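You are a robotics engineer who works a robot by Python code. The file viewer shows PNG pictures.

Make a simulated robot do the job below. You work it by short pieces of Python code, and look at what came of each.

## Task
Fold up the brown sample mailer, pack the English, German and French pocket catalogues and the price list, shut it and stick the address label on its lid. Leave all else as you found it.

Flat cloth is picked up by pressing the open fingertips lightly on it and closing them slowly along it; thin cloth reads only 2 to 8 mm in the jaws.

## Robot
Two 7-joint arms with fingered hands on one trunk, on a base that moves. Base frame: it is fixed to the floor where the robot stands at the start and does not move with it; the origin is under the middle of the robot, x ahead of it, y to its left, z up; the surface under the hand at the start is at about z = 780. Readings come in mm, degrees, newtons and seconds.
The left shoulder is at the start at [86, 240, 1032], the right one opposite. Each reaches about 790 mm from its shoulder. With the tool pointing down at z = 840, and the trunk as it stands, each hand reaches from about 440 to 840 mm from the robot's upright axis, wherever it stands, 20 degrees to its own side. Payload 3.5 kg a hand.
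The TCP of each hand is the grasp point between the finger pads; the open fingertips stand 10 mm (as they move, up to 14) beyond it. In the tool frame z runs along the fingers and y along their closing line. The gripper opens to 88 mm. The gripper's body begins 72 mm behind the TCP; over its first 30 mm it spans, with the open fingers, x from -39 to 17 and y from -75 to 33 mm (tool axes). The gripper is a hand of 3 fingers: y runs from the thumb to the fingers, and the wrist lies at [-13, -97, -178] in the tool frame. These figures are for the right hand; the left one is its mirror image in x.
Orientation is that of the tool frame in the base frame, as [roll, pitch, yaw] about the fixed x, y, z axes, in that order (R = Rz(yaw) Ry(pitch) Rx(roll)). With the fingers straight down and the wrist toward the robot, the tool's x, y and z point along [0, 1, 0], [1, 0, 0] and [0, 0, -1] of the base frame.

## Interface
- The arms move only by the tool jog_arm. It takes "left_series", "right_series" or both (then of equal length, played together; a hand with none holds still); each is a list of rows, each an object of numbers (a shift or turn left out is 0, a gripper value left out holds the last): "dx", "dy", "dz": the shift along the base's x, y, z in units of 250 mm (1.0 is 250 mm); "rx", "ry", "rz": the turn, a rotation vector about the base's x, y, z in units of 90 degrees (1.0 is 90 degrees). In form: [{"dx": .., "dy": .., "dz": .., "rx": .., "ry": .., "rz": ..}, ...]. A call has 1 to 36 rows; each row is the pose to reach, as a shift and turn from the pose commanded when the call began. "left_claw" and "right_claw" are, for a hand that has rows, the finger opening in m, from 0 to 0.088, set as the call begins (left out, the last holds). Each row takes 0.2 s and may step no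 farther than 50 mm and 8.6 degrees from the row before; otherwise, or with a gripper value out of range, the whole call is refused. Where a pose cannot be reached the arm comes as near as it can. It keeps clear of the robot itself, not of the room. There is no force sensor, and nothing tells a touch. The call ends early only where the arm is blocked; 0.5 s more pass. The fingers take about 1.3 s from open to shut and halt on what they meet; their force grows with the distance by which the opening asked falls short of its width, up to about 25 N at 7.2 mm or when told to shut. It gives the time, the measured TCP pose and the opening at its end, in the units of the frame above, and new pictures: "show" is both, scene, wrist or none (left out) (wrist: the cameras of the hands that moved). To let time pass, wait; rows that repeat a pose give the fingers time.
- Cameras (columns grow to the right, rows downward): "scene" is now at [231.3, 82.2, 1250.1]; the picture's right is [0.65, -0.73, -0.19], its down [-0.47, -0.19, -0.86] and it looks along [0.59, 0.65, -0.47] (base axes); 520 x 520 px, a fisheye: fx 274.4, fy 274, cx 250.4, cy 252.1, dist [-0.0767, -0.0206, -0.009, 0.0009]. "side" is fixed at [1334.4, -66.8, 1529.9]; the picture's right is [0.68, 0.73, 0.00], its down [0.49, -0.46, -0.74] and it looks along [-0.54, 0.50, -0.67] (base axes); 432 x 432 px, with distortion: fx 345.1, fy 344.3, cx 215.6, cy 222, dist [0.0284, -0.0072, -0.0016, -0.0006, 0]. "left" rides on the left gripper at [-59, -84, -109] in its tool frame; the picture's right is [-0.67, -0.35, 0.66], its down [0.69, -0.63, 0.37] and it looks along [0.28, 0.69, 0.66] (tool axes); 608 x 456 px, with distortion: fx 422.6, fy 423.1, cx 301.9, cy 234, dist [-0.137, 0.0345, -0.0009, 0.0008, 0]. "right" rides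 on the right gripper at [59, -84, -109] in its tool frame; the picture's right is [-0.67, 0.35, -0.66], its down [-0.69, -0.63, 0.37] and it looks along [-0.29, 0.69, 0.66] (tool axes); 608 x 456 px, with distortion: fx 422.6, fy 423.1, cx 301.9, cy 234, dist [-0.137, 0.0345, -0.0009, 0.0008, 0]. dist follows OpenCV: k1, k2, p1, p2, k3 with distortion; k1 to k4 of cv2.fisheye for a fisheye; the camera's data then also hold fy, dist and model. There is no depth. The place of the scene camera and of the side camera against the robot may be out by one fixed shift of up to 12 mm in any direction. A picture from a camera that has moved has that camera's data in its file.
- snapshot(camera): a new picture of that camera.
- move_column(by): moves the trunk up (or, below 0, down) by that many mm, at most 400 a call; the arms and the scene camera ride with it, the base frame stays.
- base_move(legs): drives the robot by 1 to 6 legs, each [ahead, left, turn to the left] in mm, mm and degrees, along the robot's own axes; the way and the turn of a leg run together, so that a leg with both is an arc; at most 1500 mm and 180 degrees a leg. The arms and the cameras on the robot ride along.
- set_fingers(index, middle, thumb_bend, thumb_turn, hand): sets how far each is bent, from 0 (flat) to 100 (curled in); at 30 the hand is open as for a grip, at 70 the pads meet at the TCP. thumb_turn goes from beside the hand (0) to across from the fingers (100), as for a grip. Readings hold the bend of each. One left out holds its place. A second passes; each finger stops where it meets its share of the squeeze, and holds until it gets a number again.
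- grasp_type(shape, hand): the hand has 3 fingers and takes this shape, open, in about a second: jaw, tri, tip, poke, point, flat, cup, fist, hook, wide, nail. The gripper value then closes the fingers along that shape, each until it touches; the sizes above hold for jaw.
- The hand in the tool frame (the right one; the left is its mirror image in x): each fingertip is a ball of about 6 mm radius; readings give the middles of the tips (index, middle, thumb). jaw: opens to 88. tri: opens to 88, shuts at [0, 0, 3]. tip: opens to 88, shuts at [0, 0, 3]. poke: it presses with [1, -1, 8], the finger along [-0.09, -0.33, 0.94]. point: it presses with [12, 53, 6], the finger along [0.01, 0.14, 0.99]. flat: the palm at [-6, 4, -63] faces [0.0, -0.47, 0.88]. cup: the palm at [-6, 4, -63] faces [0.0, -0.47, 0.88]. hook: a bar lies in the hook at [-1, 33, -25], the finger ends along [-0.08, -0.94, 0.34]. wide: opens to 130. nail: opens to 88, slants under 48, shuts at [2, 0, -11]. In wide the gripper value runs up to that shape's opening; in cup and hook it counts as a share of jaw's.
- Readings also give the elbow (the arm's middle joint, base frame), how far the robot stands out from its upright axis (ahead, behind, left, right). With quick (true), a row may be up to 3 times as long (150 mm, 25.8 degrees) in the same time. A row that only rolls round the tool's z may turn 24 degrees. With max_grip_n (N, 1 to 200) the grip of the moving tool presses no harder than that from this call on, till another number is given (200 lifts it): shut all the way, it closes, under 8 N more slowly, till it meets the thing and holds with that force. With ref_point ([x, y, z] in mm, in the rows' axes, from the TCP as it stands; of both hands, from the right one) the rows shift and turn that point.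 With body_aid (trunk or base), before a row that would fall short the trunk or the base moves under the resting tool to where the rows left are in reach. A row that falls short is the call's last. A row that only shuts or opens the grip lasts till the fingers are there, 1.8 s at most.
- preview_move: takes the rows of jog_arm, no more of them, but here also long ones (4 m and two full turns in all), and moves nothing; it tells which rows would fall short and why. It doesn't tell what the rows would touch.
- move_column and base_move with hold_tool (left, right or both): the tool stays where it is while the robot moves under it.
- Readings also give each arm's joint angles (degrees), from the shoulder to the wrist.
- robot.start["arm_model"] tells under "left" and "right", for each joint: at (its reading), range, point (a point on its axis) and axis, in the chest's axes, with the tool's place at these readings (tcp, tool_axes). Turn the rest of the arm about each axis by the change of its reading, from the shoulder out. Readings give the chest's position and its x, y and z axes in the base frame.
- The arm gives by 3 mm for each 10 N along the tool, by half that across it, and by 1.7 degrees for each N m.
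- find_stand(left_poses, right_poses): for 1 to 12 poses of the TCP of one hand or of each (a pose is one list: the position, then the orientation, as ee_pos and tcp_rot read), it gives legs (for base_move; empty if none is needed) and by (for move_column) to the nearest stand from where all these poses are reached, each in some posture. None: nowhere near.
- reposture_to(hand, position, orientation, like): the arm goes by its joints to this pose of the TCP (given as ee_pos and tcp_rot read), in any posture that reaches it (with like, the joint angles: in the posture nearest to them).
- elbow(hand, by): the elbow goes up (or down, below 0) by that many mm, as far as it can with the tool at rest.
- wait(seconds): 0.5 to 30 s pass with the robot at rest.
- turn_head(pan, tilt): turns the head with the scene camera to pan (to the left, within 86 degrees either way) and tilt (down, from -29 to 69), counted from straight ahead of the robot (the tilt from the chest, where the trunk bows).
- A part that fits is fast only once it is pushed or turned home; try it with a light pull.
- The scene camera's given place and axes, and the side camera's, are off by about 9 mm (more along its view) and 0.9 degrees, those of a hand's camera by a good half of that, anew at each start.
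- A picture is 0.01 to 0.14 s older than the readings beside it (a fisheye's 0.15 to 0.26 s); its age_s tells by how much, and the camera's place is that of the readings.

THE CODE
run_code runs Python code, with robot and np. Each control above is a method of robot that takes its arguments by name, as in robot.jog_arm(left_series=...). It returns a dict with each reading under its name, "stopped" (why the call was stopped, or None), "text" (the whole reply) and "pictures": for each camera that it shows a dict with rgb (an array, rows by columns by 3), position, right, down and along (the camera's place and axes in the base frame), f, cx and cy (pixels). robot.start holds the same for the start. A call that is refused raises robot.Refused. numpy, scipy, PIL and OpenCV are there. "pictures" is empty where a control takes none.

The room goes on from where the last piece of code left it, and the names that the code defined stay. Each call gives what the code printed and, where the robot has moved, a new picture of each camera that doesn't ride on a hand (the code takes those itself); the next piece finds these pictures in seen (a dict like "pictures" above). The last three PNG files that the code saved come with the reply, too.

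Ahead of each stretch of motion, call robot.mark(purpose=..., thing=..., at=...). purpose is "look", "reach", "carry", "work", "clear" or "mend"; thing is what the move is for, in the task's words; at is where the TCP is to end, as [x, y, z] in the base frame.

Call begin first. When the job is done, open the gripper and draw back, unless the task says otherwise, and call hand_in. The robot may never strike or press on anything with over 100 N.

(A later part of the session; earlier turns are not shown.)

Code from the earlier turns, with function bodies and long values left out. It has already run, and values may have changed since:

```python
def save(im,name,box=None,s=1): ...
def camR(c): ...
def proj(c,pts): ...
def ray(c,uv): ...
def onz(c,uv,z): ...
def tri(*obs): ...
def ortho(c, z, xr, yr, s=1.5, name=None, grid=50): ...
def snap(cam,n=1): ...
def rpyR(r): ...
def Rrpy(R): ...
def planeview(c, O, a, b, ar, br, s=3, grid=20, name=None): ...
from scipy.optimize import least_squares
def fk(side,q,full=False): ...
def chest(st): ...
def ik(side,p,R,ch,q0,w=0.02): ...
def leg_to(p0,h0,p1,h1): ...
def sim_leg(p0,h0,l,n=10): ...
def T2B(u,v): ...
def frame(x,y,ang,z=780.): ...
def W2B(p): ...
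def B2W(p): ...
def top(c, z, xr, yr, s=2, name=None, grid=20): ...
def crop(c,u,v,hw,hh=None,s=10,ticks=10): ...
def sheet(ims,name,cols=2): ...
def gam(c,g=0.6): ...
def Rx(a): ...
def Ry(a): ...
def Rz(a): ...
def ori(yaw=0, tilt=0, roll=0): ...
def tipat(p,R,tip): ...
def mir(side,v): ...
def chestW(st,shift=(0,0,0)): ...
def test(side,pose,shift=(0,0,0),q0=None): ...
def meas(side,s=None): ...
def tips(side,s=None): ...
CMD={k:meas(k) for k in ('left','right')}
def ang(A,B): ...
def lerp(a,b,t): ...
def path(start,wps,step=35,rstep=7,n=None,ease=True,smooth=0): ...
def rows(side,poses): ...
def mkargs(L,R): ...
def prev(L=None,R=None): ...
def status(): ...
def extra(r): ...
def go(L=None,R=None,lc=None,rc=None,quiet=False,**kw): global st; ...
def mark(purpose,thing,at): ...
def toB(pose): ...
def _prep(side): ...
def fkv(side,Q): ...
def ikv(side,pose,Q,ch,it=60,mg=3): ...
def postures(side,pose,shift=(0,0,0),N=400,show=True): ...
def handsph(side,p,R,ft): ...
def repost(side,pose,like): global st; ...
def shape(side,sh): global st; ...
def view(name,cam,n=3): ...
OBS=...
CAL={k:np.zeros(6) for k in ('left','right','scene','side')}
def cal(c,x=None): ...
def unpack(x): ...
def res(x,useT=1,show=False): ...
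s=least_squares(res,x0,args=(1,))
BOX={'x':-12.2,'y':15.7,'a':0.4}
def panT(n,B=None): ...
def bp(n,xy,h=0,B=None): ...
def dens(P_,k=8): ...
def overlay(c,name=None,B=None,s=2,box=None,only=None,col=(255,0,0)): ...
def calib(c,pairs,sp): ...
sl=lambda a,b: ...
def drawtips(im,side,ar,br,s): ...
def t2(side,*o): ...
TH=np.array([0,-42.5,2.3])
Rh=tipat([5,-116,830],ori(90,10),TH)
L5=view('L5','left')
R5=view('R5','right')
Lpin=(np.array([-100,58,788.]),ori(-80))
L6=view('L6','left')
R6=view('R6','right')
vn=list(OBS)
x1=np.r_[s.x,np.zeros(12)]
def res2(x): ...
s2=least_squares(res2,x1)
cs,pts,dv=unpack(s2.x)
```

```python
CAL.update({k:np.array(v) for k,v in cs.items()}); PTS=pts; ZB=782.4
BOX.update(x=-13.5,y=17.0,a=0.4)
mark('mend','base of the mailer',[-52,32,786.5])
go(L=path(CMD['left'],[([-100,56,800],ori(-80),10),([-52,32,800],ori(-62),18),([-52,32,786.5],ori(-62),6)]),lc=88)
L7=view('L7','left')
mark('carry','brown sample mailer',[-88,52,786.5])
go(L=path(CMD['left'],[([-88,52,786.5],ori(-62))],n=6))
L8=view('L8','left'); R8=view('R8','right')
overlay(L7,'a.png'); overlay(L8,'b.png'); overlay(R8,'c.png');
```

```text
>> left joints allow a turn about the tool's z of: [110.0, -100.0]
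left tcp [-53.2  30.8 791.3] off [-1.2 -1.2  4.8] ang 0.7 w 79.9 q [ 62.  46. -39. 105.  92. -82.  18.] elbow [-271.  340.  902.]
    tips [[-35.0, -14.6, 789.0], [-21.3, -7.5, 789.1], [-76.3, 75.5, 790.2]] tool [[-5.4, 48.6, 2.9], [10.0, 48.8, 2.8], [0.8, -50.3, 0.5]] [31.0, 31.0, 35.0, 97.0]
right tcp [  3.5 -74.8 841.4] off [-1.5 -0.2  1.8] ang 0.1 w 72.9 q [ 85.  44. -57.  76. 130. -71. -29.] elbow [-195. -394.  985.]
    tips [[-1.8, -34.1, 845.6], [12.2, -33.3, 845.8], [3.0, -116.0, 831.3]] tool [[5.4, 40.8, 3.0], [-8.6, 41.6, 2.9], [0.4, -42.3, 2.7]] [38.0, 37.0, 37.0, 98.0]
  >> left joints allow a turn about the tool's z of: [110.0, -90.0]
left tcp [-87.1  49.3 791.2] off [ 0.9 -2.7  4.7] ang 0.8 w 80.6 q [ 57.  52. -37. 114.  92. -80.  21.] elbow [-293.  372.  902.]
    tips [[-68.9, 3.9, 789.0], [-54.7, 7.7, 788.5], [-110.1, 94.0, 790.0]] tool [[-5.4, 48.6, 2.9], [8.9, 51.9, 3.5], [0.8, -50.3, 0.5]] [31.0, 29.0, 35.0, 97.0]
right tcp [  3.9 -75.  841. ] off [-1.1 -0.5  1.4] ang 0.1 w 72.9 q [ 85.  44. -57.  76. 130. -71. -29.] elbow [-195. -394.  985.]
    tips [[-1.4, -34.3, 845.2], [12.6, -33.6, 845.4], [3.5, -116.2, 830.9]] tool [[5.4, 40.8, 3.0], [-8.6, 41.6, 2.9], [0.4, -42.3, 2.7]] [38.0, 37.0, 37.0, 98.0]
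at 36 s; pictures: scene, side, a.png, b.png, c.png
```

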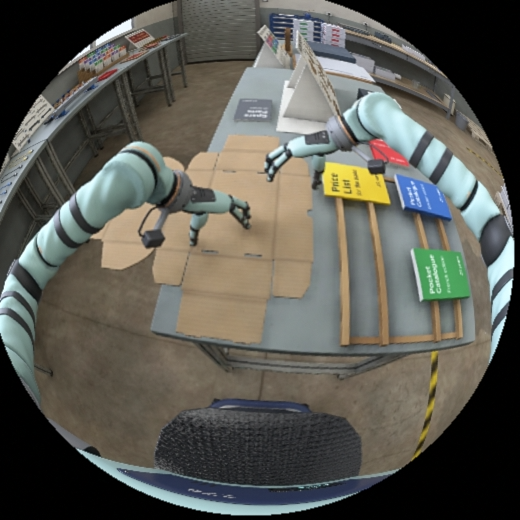

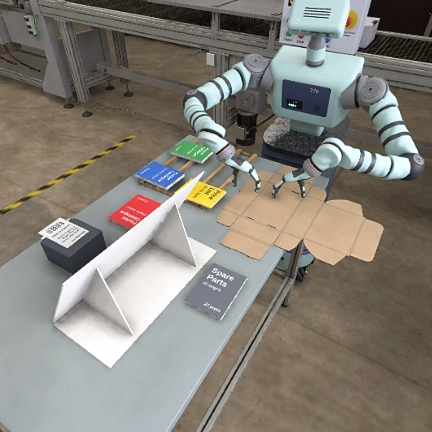

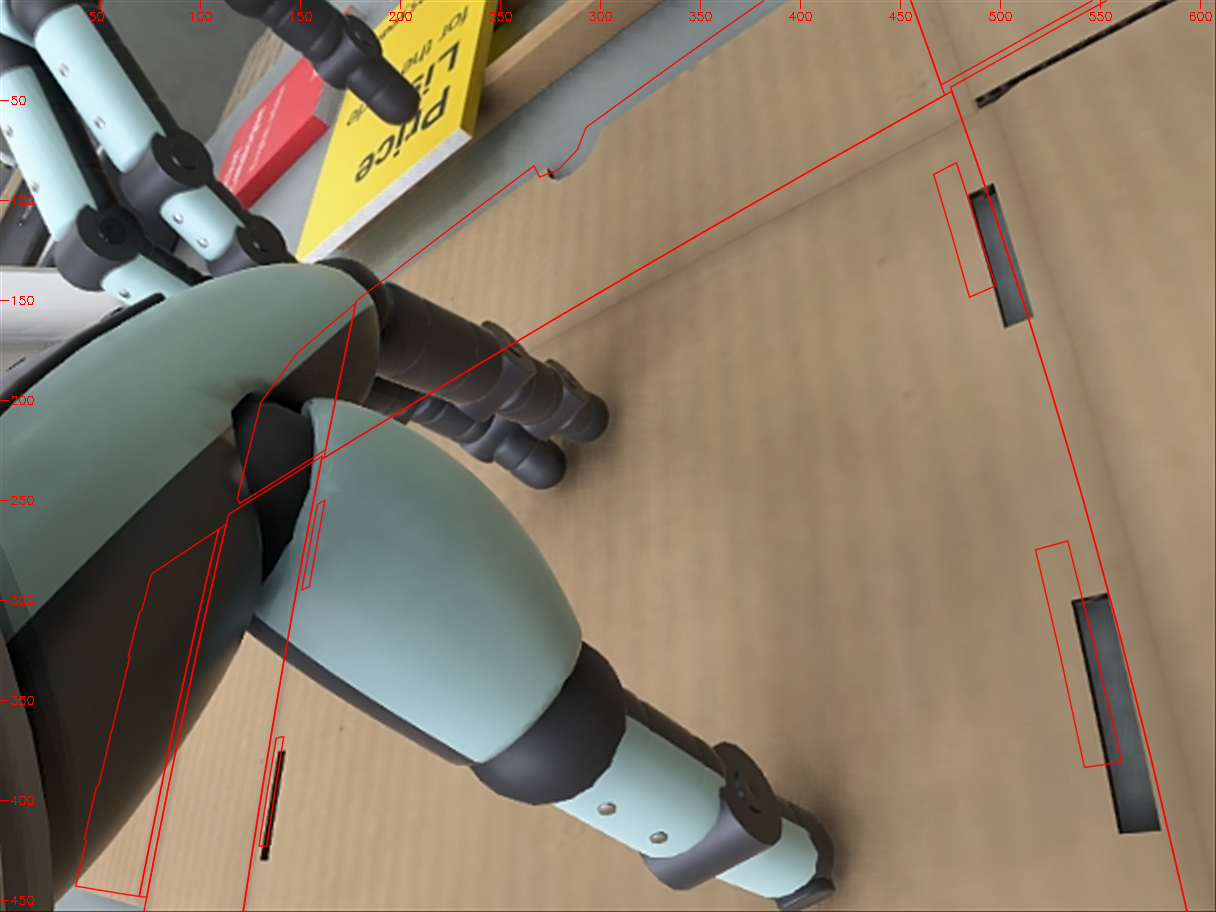

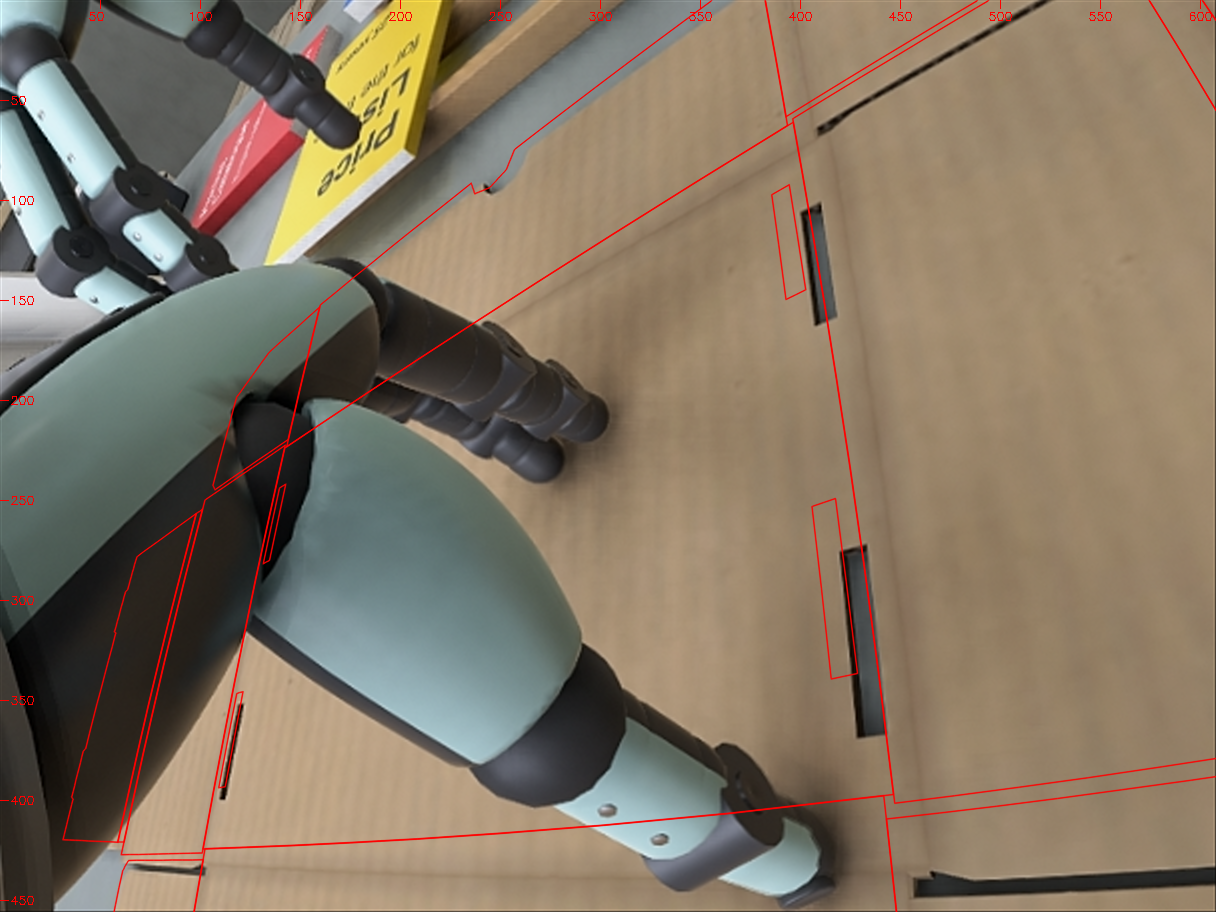

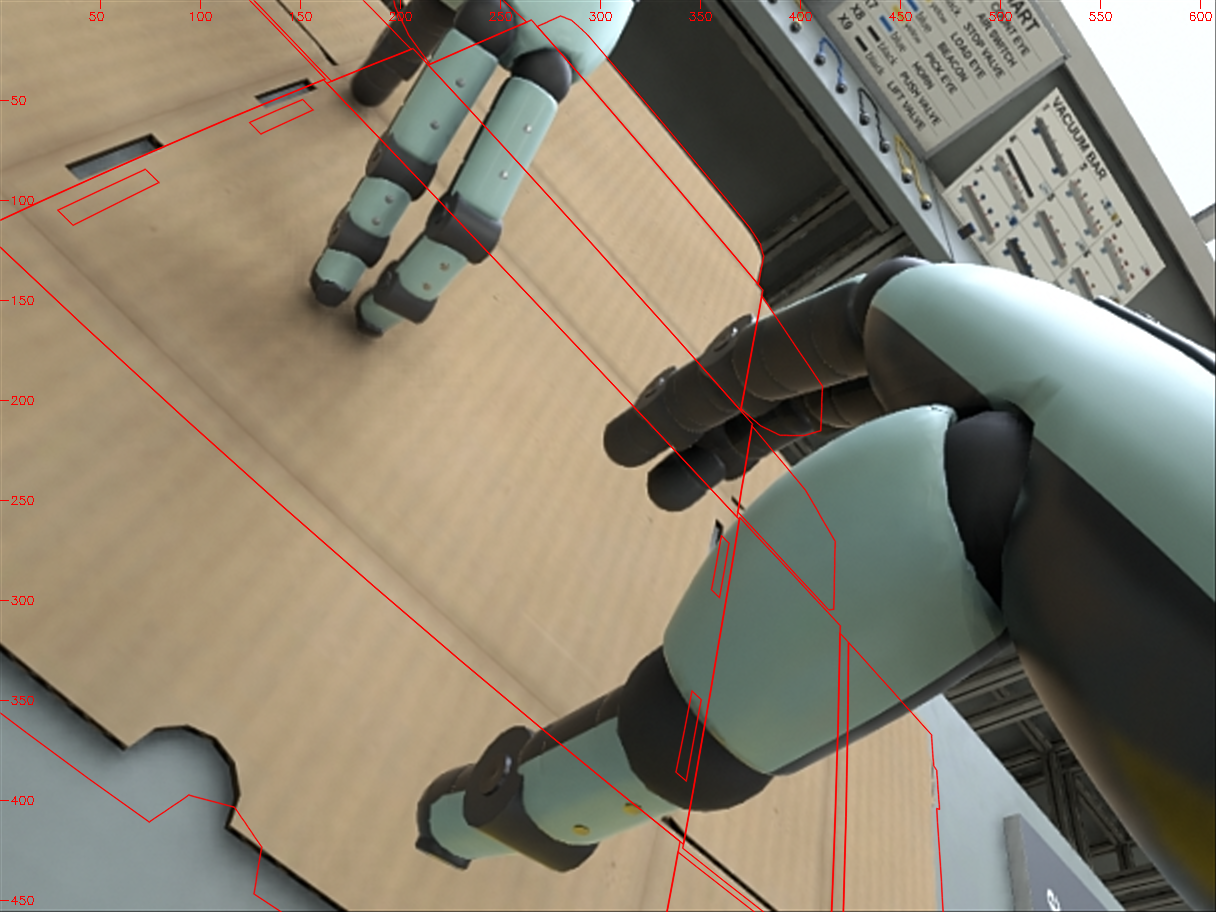

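```python
def slot(n):
    a=1 if n[0]=='F' else -1; b=1 if n[1]=='B' else -1
    return ('base',(a*104.3+(2.25 if n[2]=='+' else -2.25),b*38+(14.9 if n[3]=='+' else -14.9)))
def fit(obs,keys,show=True,commit=True,prior=None):
    def f(x):
        B=dict(BOX); B.update(zip(keys,x)); o=[]
        for c,(pn,xy),uv in obs: o+=list(proj(cal(c),W2B(bp(pn,xy,0,B)))-np.array(uv))
        return np.r_[o,(x-np.array([BOX[k] for k in keys]))*0.01]
    s=least_squares(f,np.array([BOX[k] for k in keys],float))
    if commit: BOX.update(zip(keys,map(float,s.x)))
    if show: print({k:round(float(v),1) for k,v in zip(keys,s.x)},'resid',s.fun[:-len(keys)].reshape(-1,2).round(1).tolist())
h=lambda *p:(p[0]/2,p[1]/2)
oL=[(L8,slot(k),h(*p)) for k,p in {'NF+-':(801,211),'NF--':(821,202),'NF-+':(837,317),'NF++':(817,325),'NB+-':(840,550),'NB--':(866,544),'NB-+':(885,735),'NB++':(857,738)}.items()]
oR=[(R8,slot(k),h(*p)) for k,p in {'NF--':(65,166),'NF-+':(153,133),'NF++':(163,146),'NF+-':(80,180)}.items()]+[(R8,('front',(-11,-140.5)),h(126,746)),(R8,('front',(11,-140.5)),h(231,823))]
fit(oL,['x','y','a']); fit(oR,['x','y','a']); fit(oL+oR,['x','y','a'])
C8=view('C8','scene'); overlay(C8,'a.png',s=4,box=(70,100,370,360))
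top(cal(R8),ZB,(-140,120),(-200,60),4,'b.png');
```

```text
{'x': -18.2, 'y': 23.6, 'a': -1.3} resid [[0.6, 0.4], [0.1, -0.0], [0.1, -0.4], [-0.5, 0.2], [0.2, 0.9], [-0.2, 0.5], [0.1, -0.8], [0.0, -0.4]]
{'x': -20.2, 'y': 25.0, 'a': -1.2} resid [[-0.1, 0.6], [-1.0, 0.9], [0.3, 1.0], [-0.4, 0.9], [1.0, -1.0], [-1.2, -0.7]]
{'x': -18.8, 'y': 23.7, 'a': -1.5} resid [[2.2, 0.4], [1.8, -0.0], [1.8, -0.1], [1.1, 0.5], [1.7, 1.9], [1.3, 1.5], [1.5, 0.7], [1.4, 1.0], [0.7, 2.8], [-0.0, 3.1], [1.3, 3.1], [0.3, 3.1], [0.2, 2.7], [-1.9, 3.4]]
at 38 s; pictures: a.png, b.png
```

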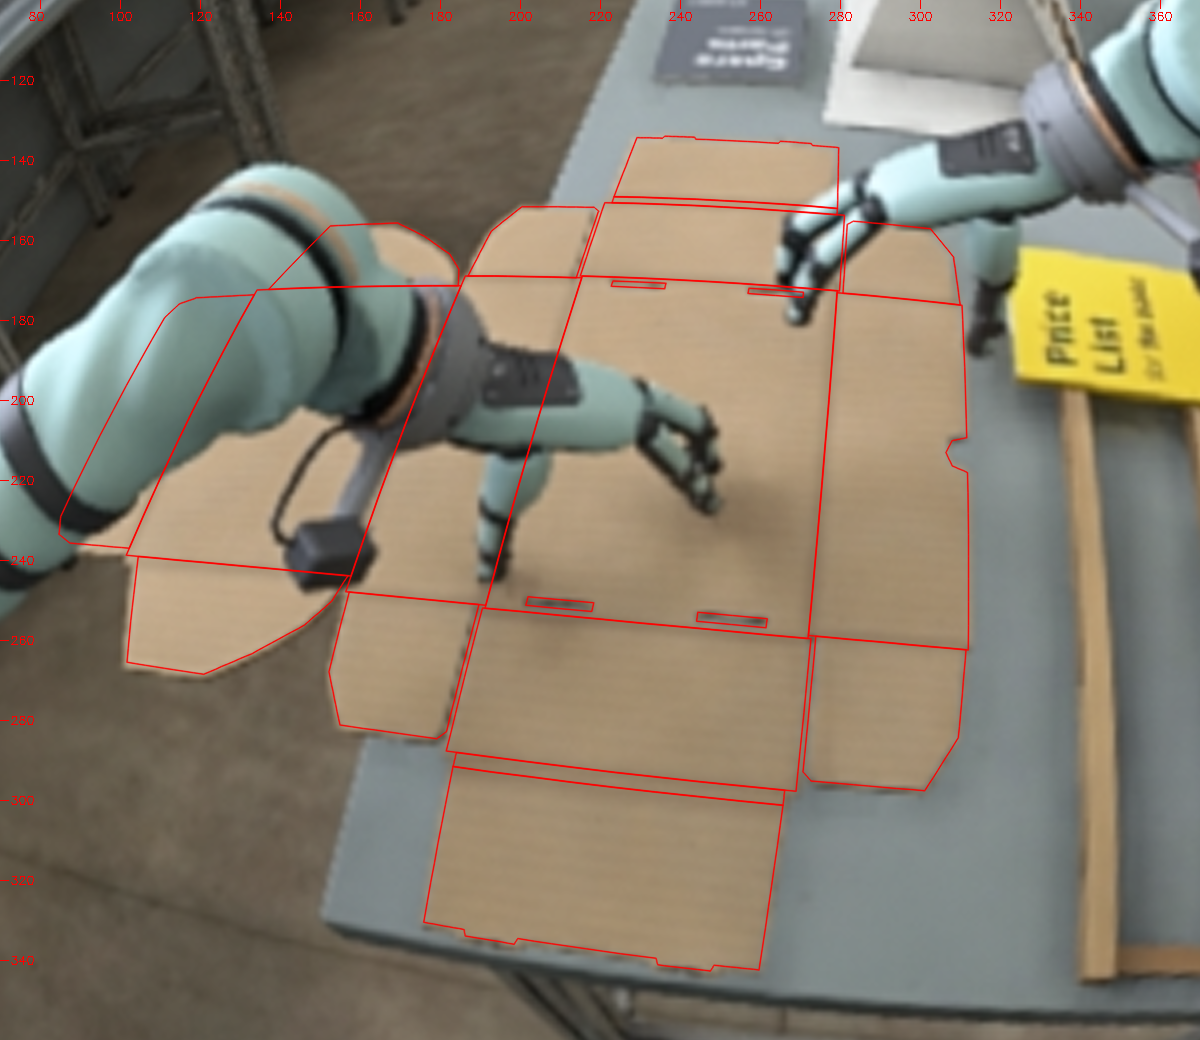

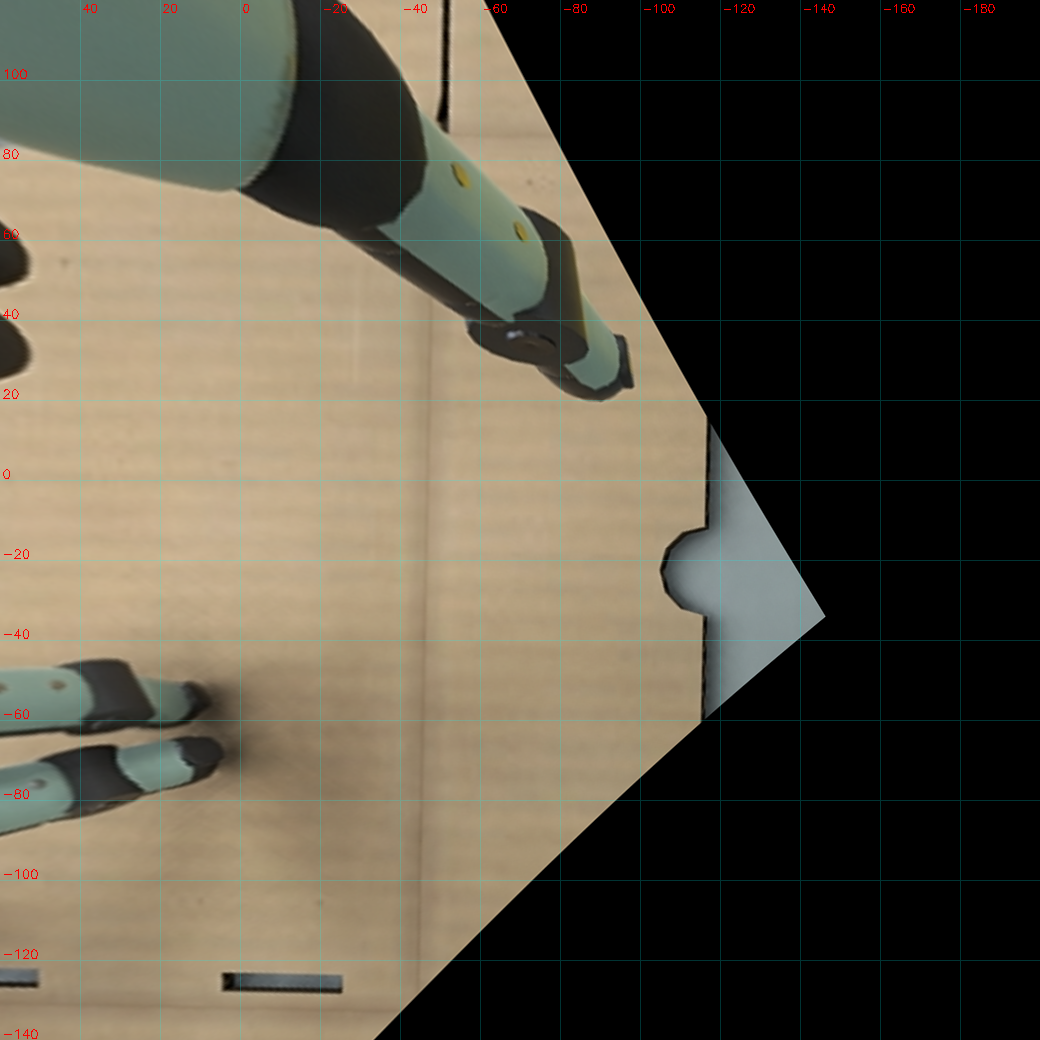

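```python
BOX.update(x=-19.5,y=24.3,a=-1.3)
TL88=np.array([0,-50,1.]); TR60=np.array([0,-36.3,3.0])
o=ori(-75,10)
a=lerp(CMD['left'],tipat([-50,192,803],o,TL88),0.05); a=(a[0]+[0,0,16],a[1])
Lp=path(CMD['left'],[a+(14,),tipat([-50,192,801],o,TL88)+(30,),tipat([-50,192,789],o,TL88)+(7,),tipat([-50,192,781.8],o,TL88)+(2.5,)])
Rp=path(CMD['right'],[tipat([0,-134,815],ori(90,32),TR60),tipat([0,-133,800],ori(90,32),TR60)+(10,)],n=len(Lp)-3)
prev(Lp,Rp)
mark('work','lid of the mailer, to tip its front up',Lp[-1][0])
go(Lp,Rp,rc=60)
R9=view('R9','right'); S9=view('S9','side'); C9=view('C9','scene')
overlay(R9,'a.png'); overlay(S9,'b.png',s=5,box=(190,140,400,290));
```

```text
every row is in reach
left fingertips at the last pose, as now bent (base frame): [[880.0, 741.0, 800.0], [887.0, 729.0, 799.0], [966.0, 789.0, 784.0]]
right fingertips at the last pose, as now bent (base frame): [[732.0, 669.0, 841.0], [737.0, 656.0, 841.0], [666.0, 644.0, 797.0]]
  >> left joints allow a turn about the tool's z of: [90.0, -130.0]
  >> right joints allow a turn about the tool's z of: [40.0, -200.0]
left tcp [-38.8 144.3 792.7] off [-1.5 -0.4  1.2] ang 0.2 w 80.8 q [ 51.  55. -23.  94. 119. -82. -22.] elbow [-314.  394.  901.]
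    tips [[-31.5, 96.2, 798.3], [-17.3, 98.8, 798.5], [-52.0, 192.5, 782.7]] tool [[-5.4, 48.6, 2.9], [9.0, 49.7, 3.0], [-0.2, -51.0, 1.1]] [31.0, 30.0, 35.0, 97.0]
right tcp [  -0.4 -104.9  823.7] off [-0.4 -1.1  1.9] ang 0.2 w 63.1 q [ 67.  45. -43.  76. 144. -68. -52.] elbow [-238. -433.  920.]
    tips [[-4.4, -71.8, 839.5], [8.8, -72.5, 839.8], [-0.7, -134.3, 802.2]] tool [[4.1, 36.4, 4.1], [-9.1, 36.0, 3.4], [0.2, -36.4, 2.7]] [43.0, 42.0, 41.0, 99.0]
at 44 s; pictures: scene, side, a.png, b.png
```

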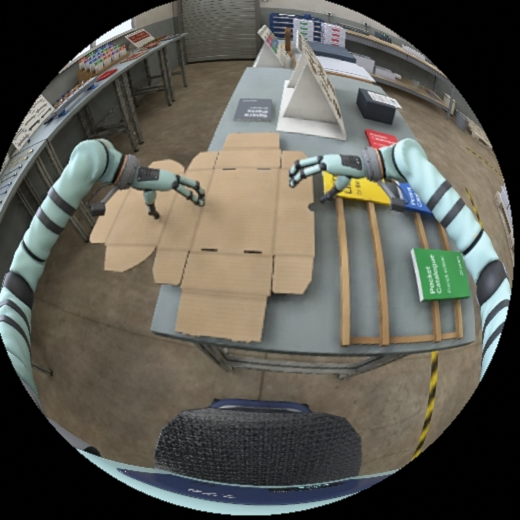

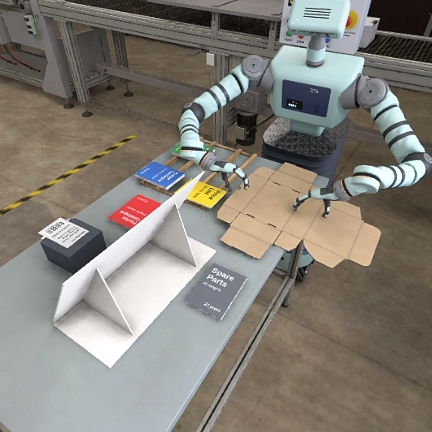

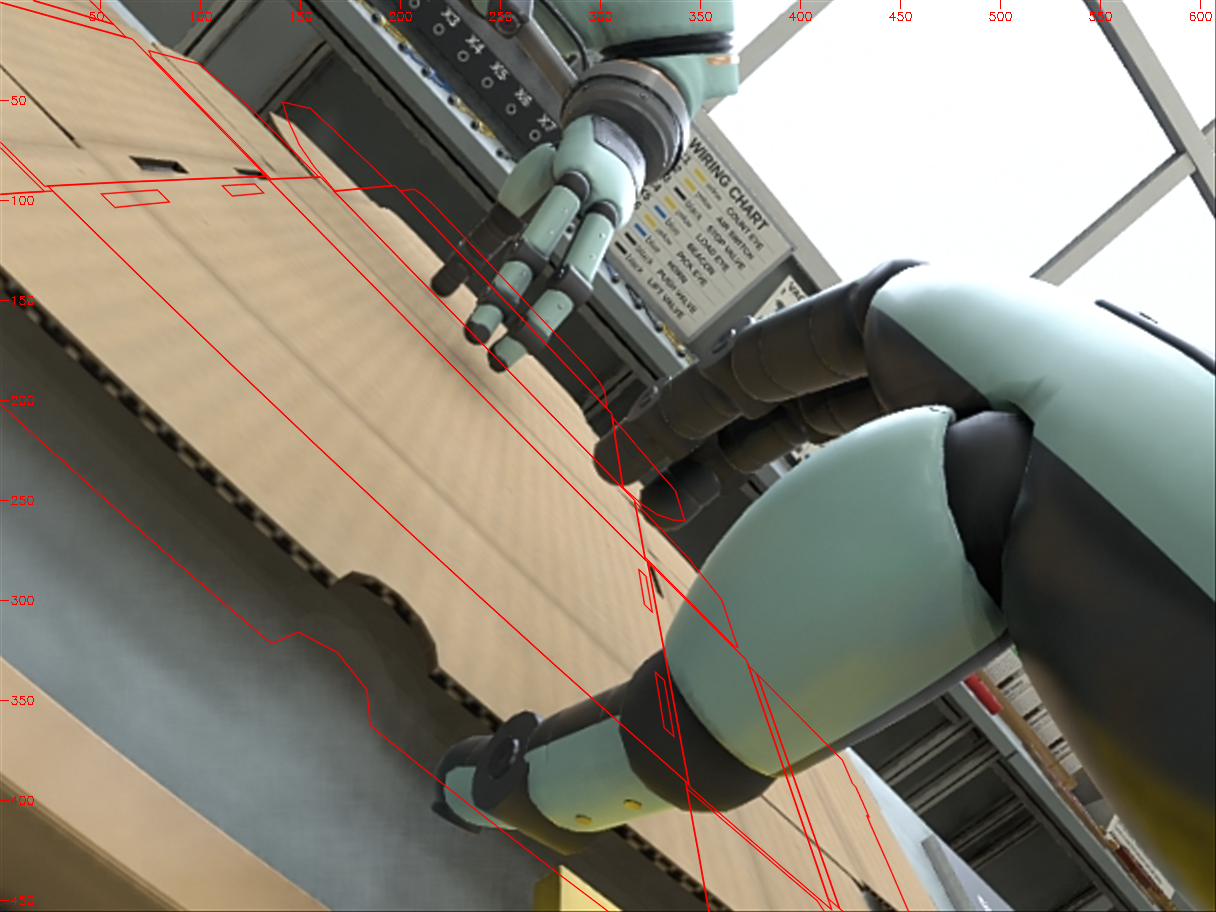

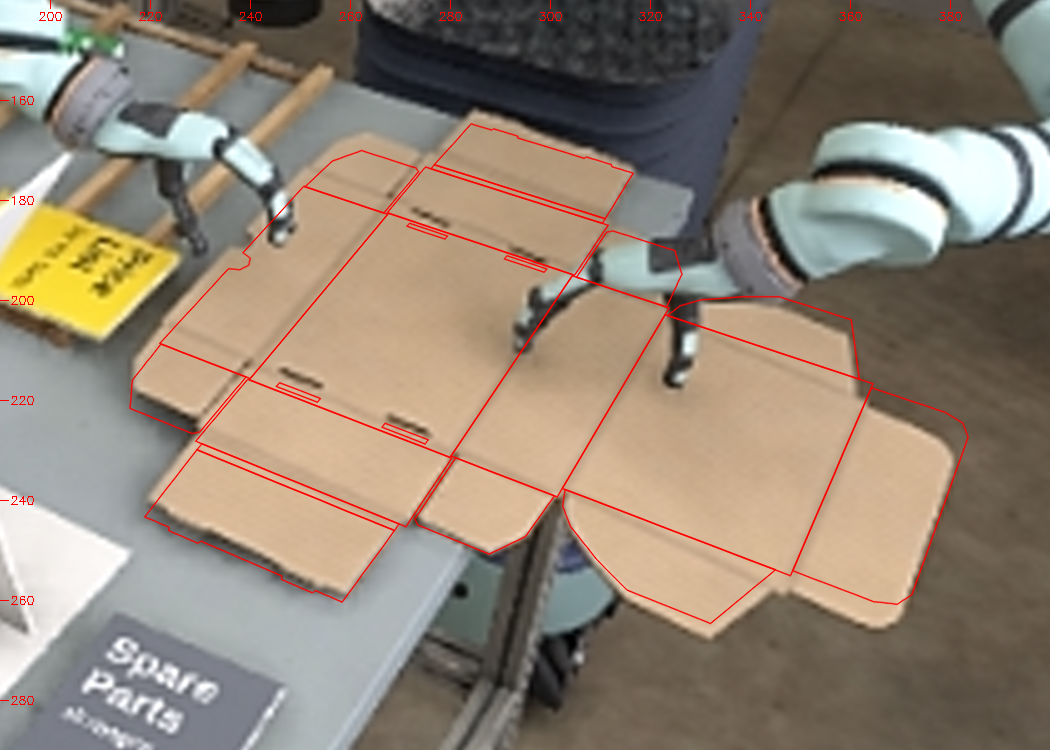

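```python
B0=dict(BOX); BOX.update(roll=-5.,dz=10.)
ob=[(R9,('front',(-11,-140.5)),h(333,577)),(R9,('front',(11,-140.5)),h(437,668)),(R9,slot('NF--'),h(130,158)),(R9,slot('NF++'),h(188,172)),(S9,('base',(104.3,-38)),(250.2,215.6)),(S9,('base',(104.3,38)),(271.4,225)),(S9,('base',(-104.3,-38)),(275.8,183.2)),(S9,('base',(-104.3,38)),(295.4,191))]
fit(ob,['x','y','a','roll','dz'])
print(bp('front',[(22,-140.5),(22,-71.3)],-2), bp('base',(0,111),-2))
overlay(R9,'a.png');
```

```text
{'x': -19.9, 'y': 24.0, 'a': -1.4, 'roll': -3.4, 'dz': 8.6} resid [[1.0, 0.9], [-0.9, -0.8], [-0.9, -1.1], [0.8, 0.8], [-0.4, 0.2], [-0.4, 0.1], [-0.0, 0.4], [-0.1, 0.2]]
[[  -1.3 -116.8  797.4]
 [   0.4  -47.8  793.3]] [-17.2 134.7 782.3]
at 44 s; pictures: a.png
```

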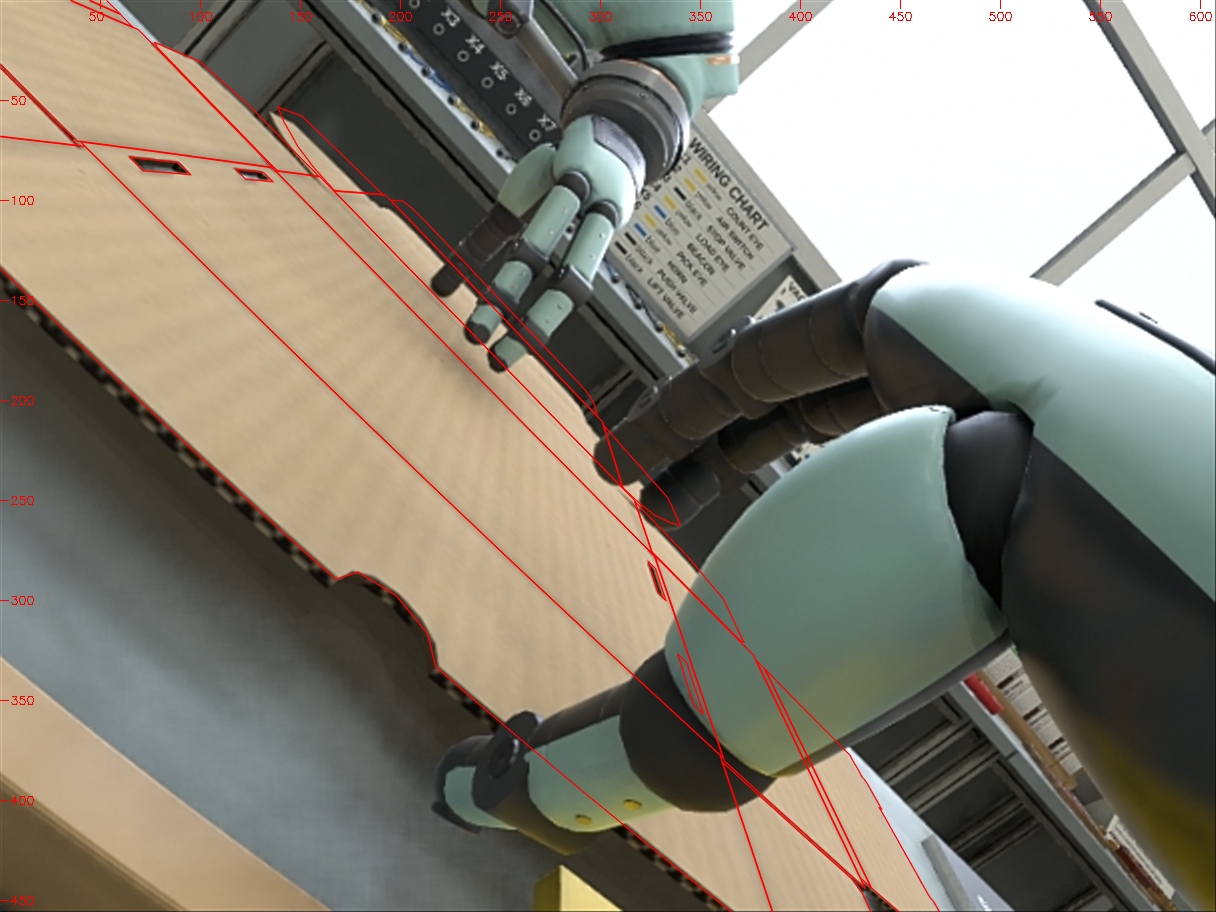

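```python
BOX=dict(B0); BOX.update(x=-19.8,y=24.1,a=-1.4)
oR=ori(90,34)
Lp=path(CMD['left'],[(CMD['left'][0]+[0,0,-3.5],CMD['left'][1])],n=2)
Rp=path(CMD['right'],[tipat([1,-126,788.5],oR,TR60)+(6,),tipat([1,-104.5,787.8],oR,TR60)+(6,)])
mark('reach','front wall of the mailer',Rp[-1][0])
go(Lp,Rp)
R10=view('R10','right',2); save(R10['rgb'],'a.png',None,1.5)
```

```text
>> left joints allow a turn about the tool's z of: [90.0, -130.0]
  >> right joints allow a turn about the tool's z of: [40.0, -190.0]
left tcp [-38.4 144.2 789.5] off [-1.1 -0.4  1.5] ang 0.2 w 76.3 q [ 50.  55. -23.  94. 119. -82. -23.] elbow [-322.  390.  897.]
    tips [[-31.0, 96.1, 795.1], [-16.9, 98.8, 795.3], [-49.7, 187.4, 780.3]] tool [[-5.4, 48.6, 2.9], [9.0, 49.7, 3.0], [0.3, -45.5, 1.2]] [31.0, 30.0, 38.0, 97.0]
right tcp [  0.1 -75.4 811.2] off [-0.9  0.6  0.6] ang 0.1 w 59.3 q [ 67.  41. -42.  74. 142. -66. -54.] elbow [-234. -413.  905.]
    tips [[-3.9, -42.9, 828.1], [9.3, -43.7, 828.5], [0.3, -104.9, 788.7]] tool [[4.1, 36.4, 4.1], [-9.1, 36.0, 3.4], [-0.2, -37.0, 2.2]] [43.0, 42.0, 44.0, 99.0]
at 47 s; pictures: scene, side, a.png
```

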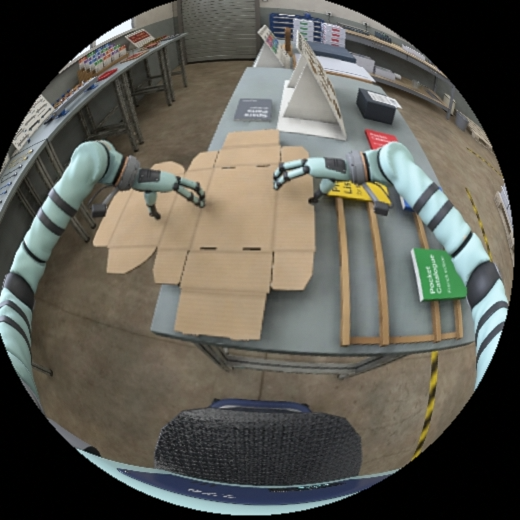

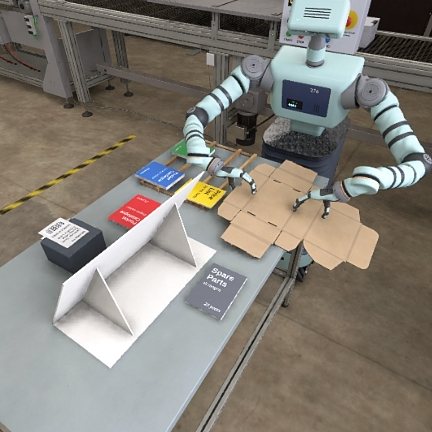

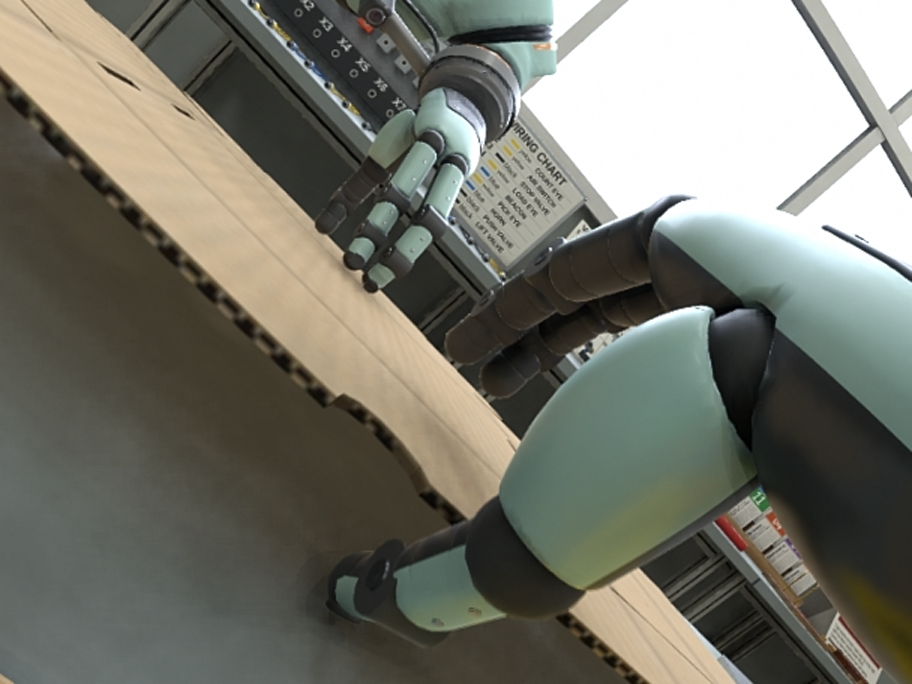

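```python
def bx(x,y,z): return np.r_[(Rz(BOX['a'])@[x,y,0])[:2]+[BOX['x'],BOX['y']],ZB+z]
o=ori(-35)
Lp=path(CMD['left'],[(CMD['left'][0]+[-3,-8,28],CMD['left'][1],16),(bx(-48,12,42),o,30),(bx(-48,12,14),o,12),(bx(-48,12,4.5),o,5)],smooth=0.5)
mark('reach','base of the mailer',Lp[-1][0])
go(Lp,lc=88)
R11=view('R11','right',2); L11=view('L11','left',2)
BOX['front']=20
overlay(R11,'a.png'); overlay(L11,'b.png');
```

```text
>> left joints allow a turn about the tool's z of: [140.0, -70.0]
left tcp [-67.2  36.3 793.3] off [ 0.3 -0.9  6.4] ang 1.1 w 81.5 q [ 62.  50. -44. 118.  73. -87.  60.] elbow [-273.  352.  906.]
    tips [[-30.5, 4.0, 791.3], [-21.3, 15.1, 791.3], [-108.5, 65.0, 791.4]] tool [[-5.4, 48.6, 2.9], [9.0, 49.7, 3.0], [-0.3, -50.3, 0.9]] [31.0, 30.0, 34.0, 97.0]
right tcp [  0.  -76.9 811. ] off [-1.  -0.8  0.4] ang 0.2 w 61.4 q [ 67.  40. -42.  74. 142. -66. -54.] elbow [-230. -413.  905.]
    tips [[-4.0, -44.4, 828.0], [9.2, -45.2, 828.3], [-0.8, -106.4, 787.9]] tool [[4.1, 36.4, 4.1], [-9.1, 36.0, 3.4], [0.7, -37.4, 2.6]] [43.0, 42.0, 42.0, 99.0]
at 51 s; pictures: scene, side, a.png, b.png
```

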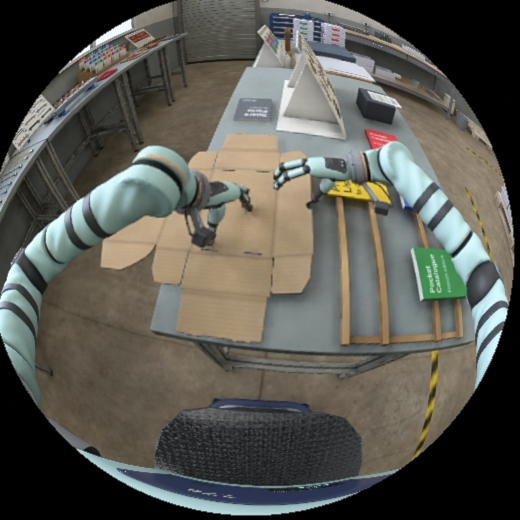

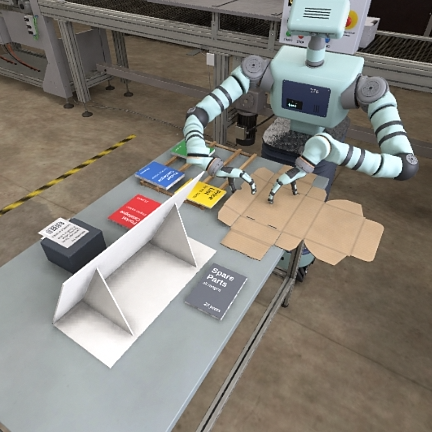

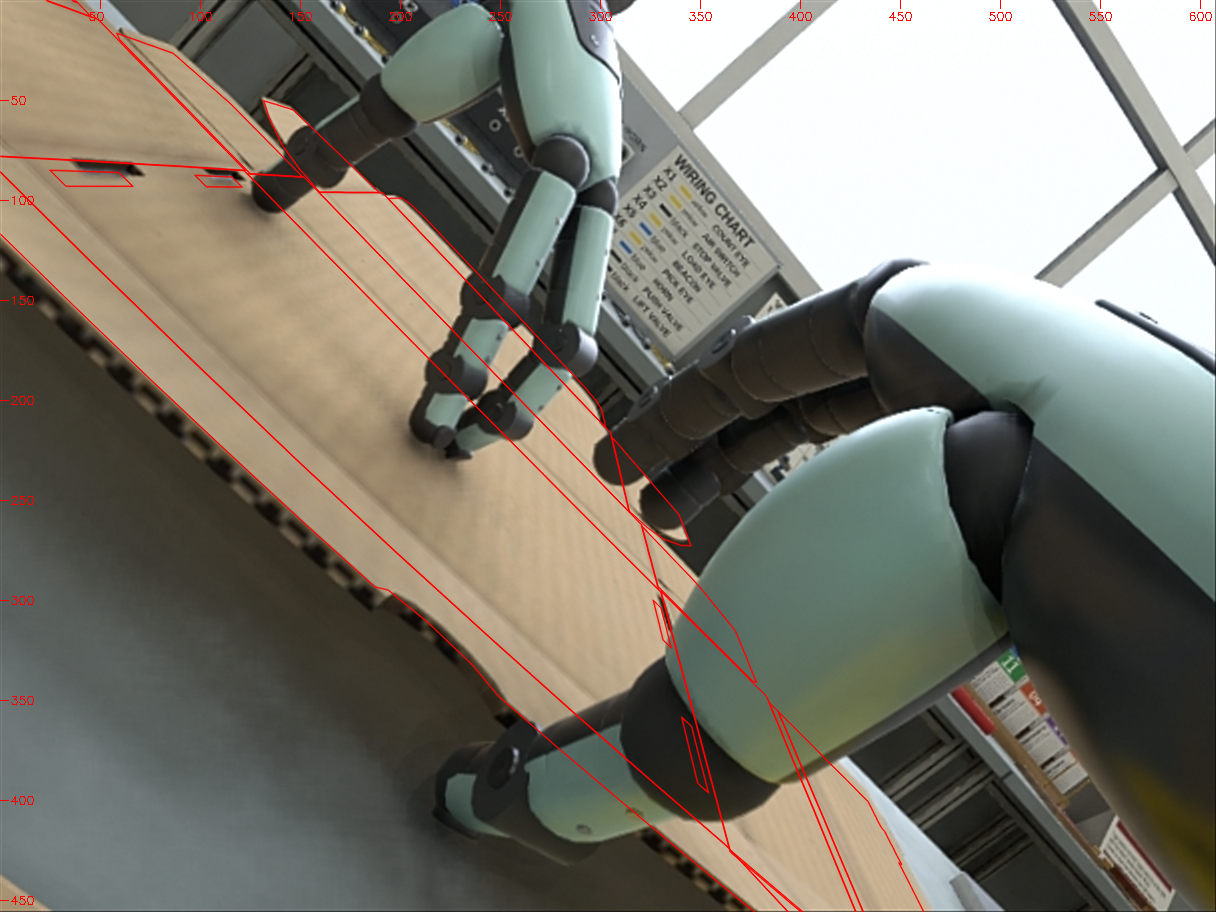

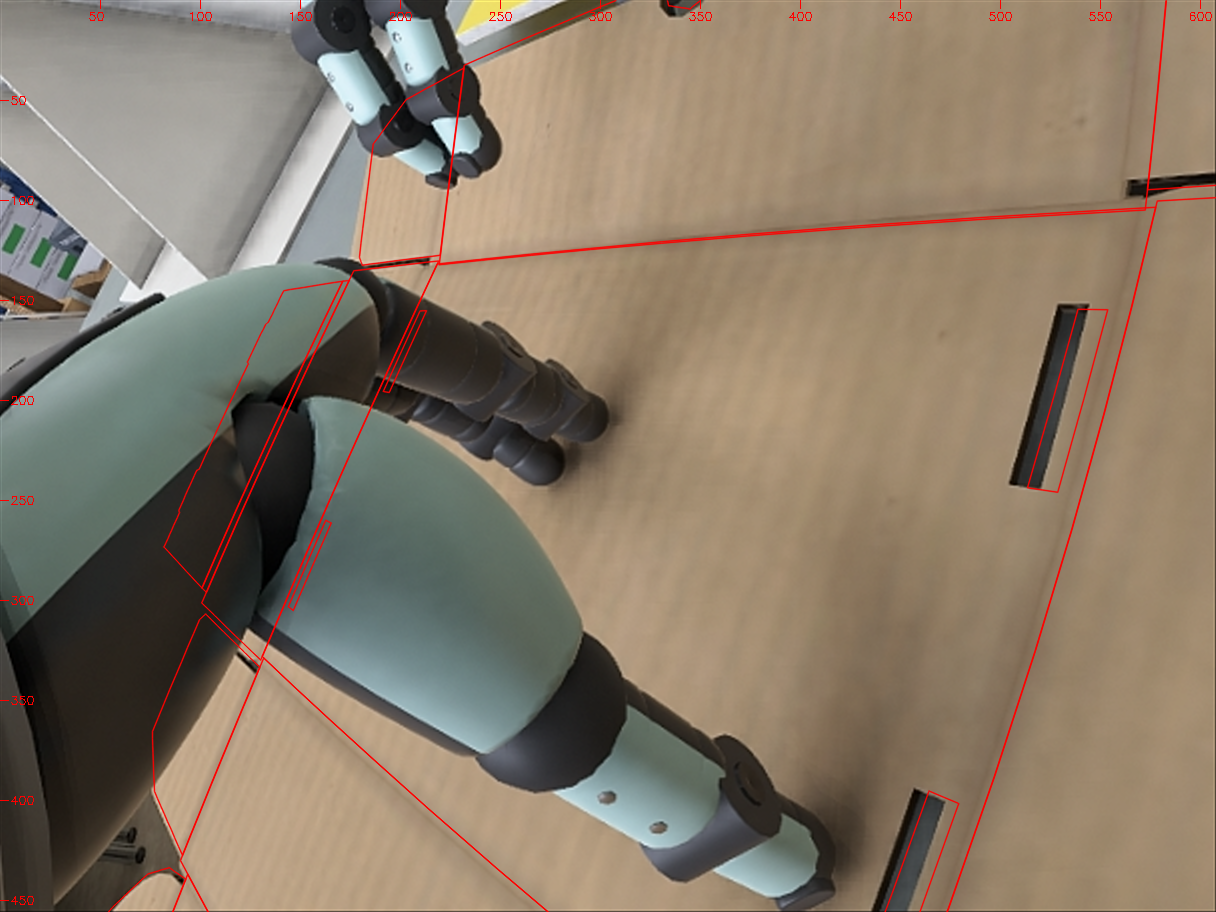

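```python
BOX.update(roll=-1.,dz=2.,front=17)
ob=[(R11,('front',(-11,-140.5)),h(383,597)),(R11,slot('NF--'),h(70,159)),(R11,slot('NF++'),h(144,175)),(R11,slot('NB--'),h(201,170)),(R11,slot('NB++'),h(245,182)),
(L11,slot('NF+-'),h(1058,304)),(L11,slot('NF--'),h(1089,304)),(L11,slot('NF-+'),h(1040,489)),(L11,slot('NF++'),h(1009,484)),(L11,slot('NB+-'),h(913,788)),(L11,slot('NB--'),h(944,800)),(L11,('front',(11,-140.5)),h(662,5))]
B1=dict(BOX)
fit(ob[:5],['x','y','roll','dz','front'],commit=False); fit(ob[5:11],['x','y','a','roll','dz'],commit=False); fit(ob[:11],['x','y','a','roll','dz','front'])
S11=view('S11','side'); C11=view('C11','scene')
overlay(S11,'a.png',s=5,box=(190,140,400,290)); overlay(C11,'b.png',s=4,box=(70,100,370,360));
```

```text
{'x': -18.6, 'y': 23.7, 'roll': -1.6, 'dz': 3.4, 'front': 14.2} resid [[-0.2, -0.2], [-1.5, -1.4], [0.6, 0.8], [1.0, 0.3], [1.1, 1.4]]
{'x': -17.3, 'y': 24.1, 'a': -1.6, 'roll': -2.2, 'dz': 0.3} resid [[0.4, -0.1], [-0.3, 0.1], [-0.4, -0.2], [0.2, -0.0], [0.6, -0.0], [-0.5, 0.2]]
{'x': -18.4, 'y': 25.3, 'a': -1.2, 'roll': -1.1, 'dz': 2.9, 'front': 15.0} resid [[0.6, 0.6], [-0.9, 0.9], [1.0, 2.2], [1.4, 0.7], [1.5, 1.3], [1.2, -1.6], [0.7, -1.5], [0.5, -1.2], [0.8, -0.9], [0.0, 2.2], [-0.6, 2.5]]
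at 53 s; pictures: a.png, b.png
```

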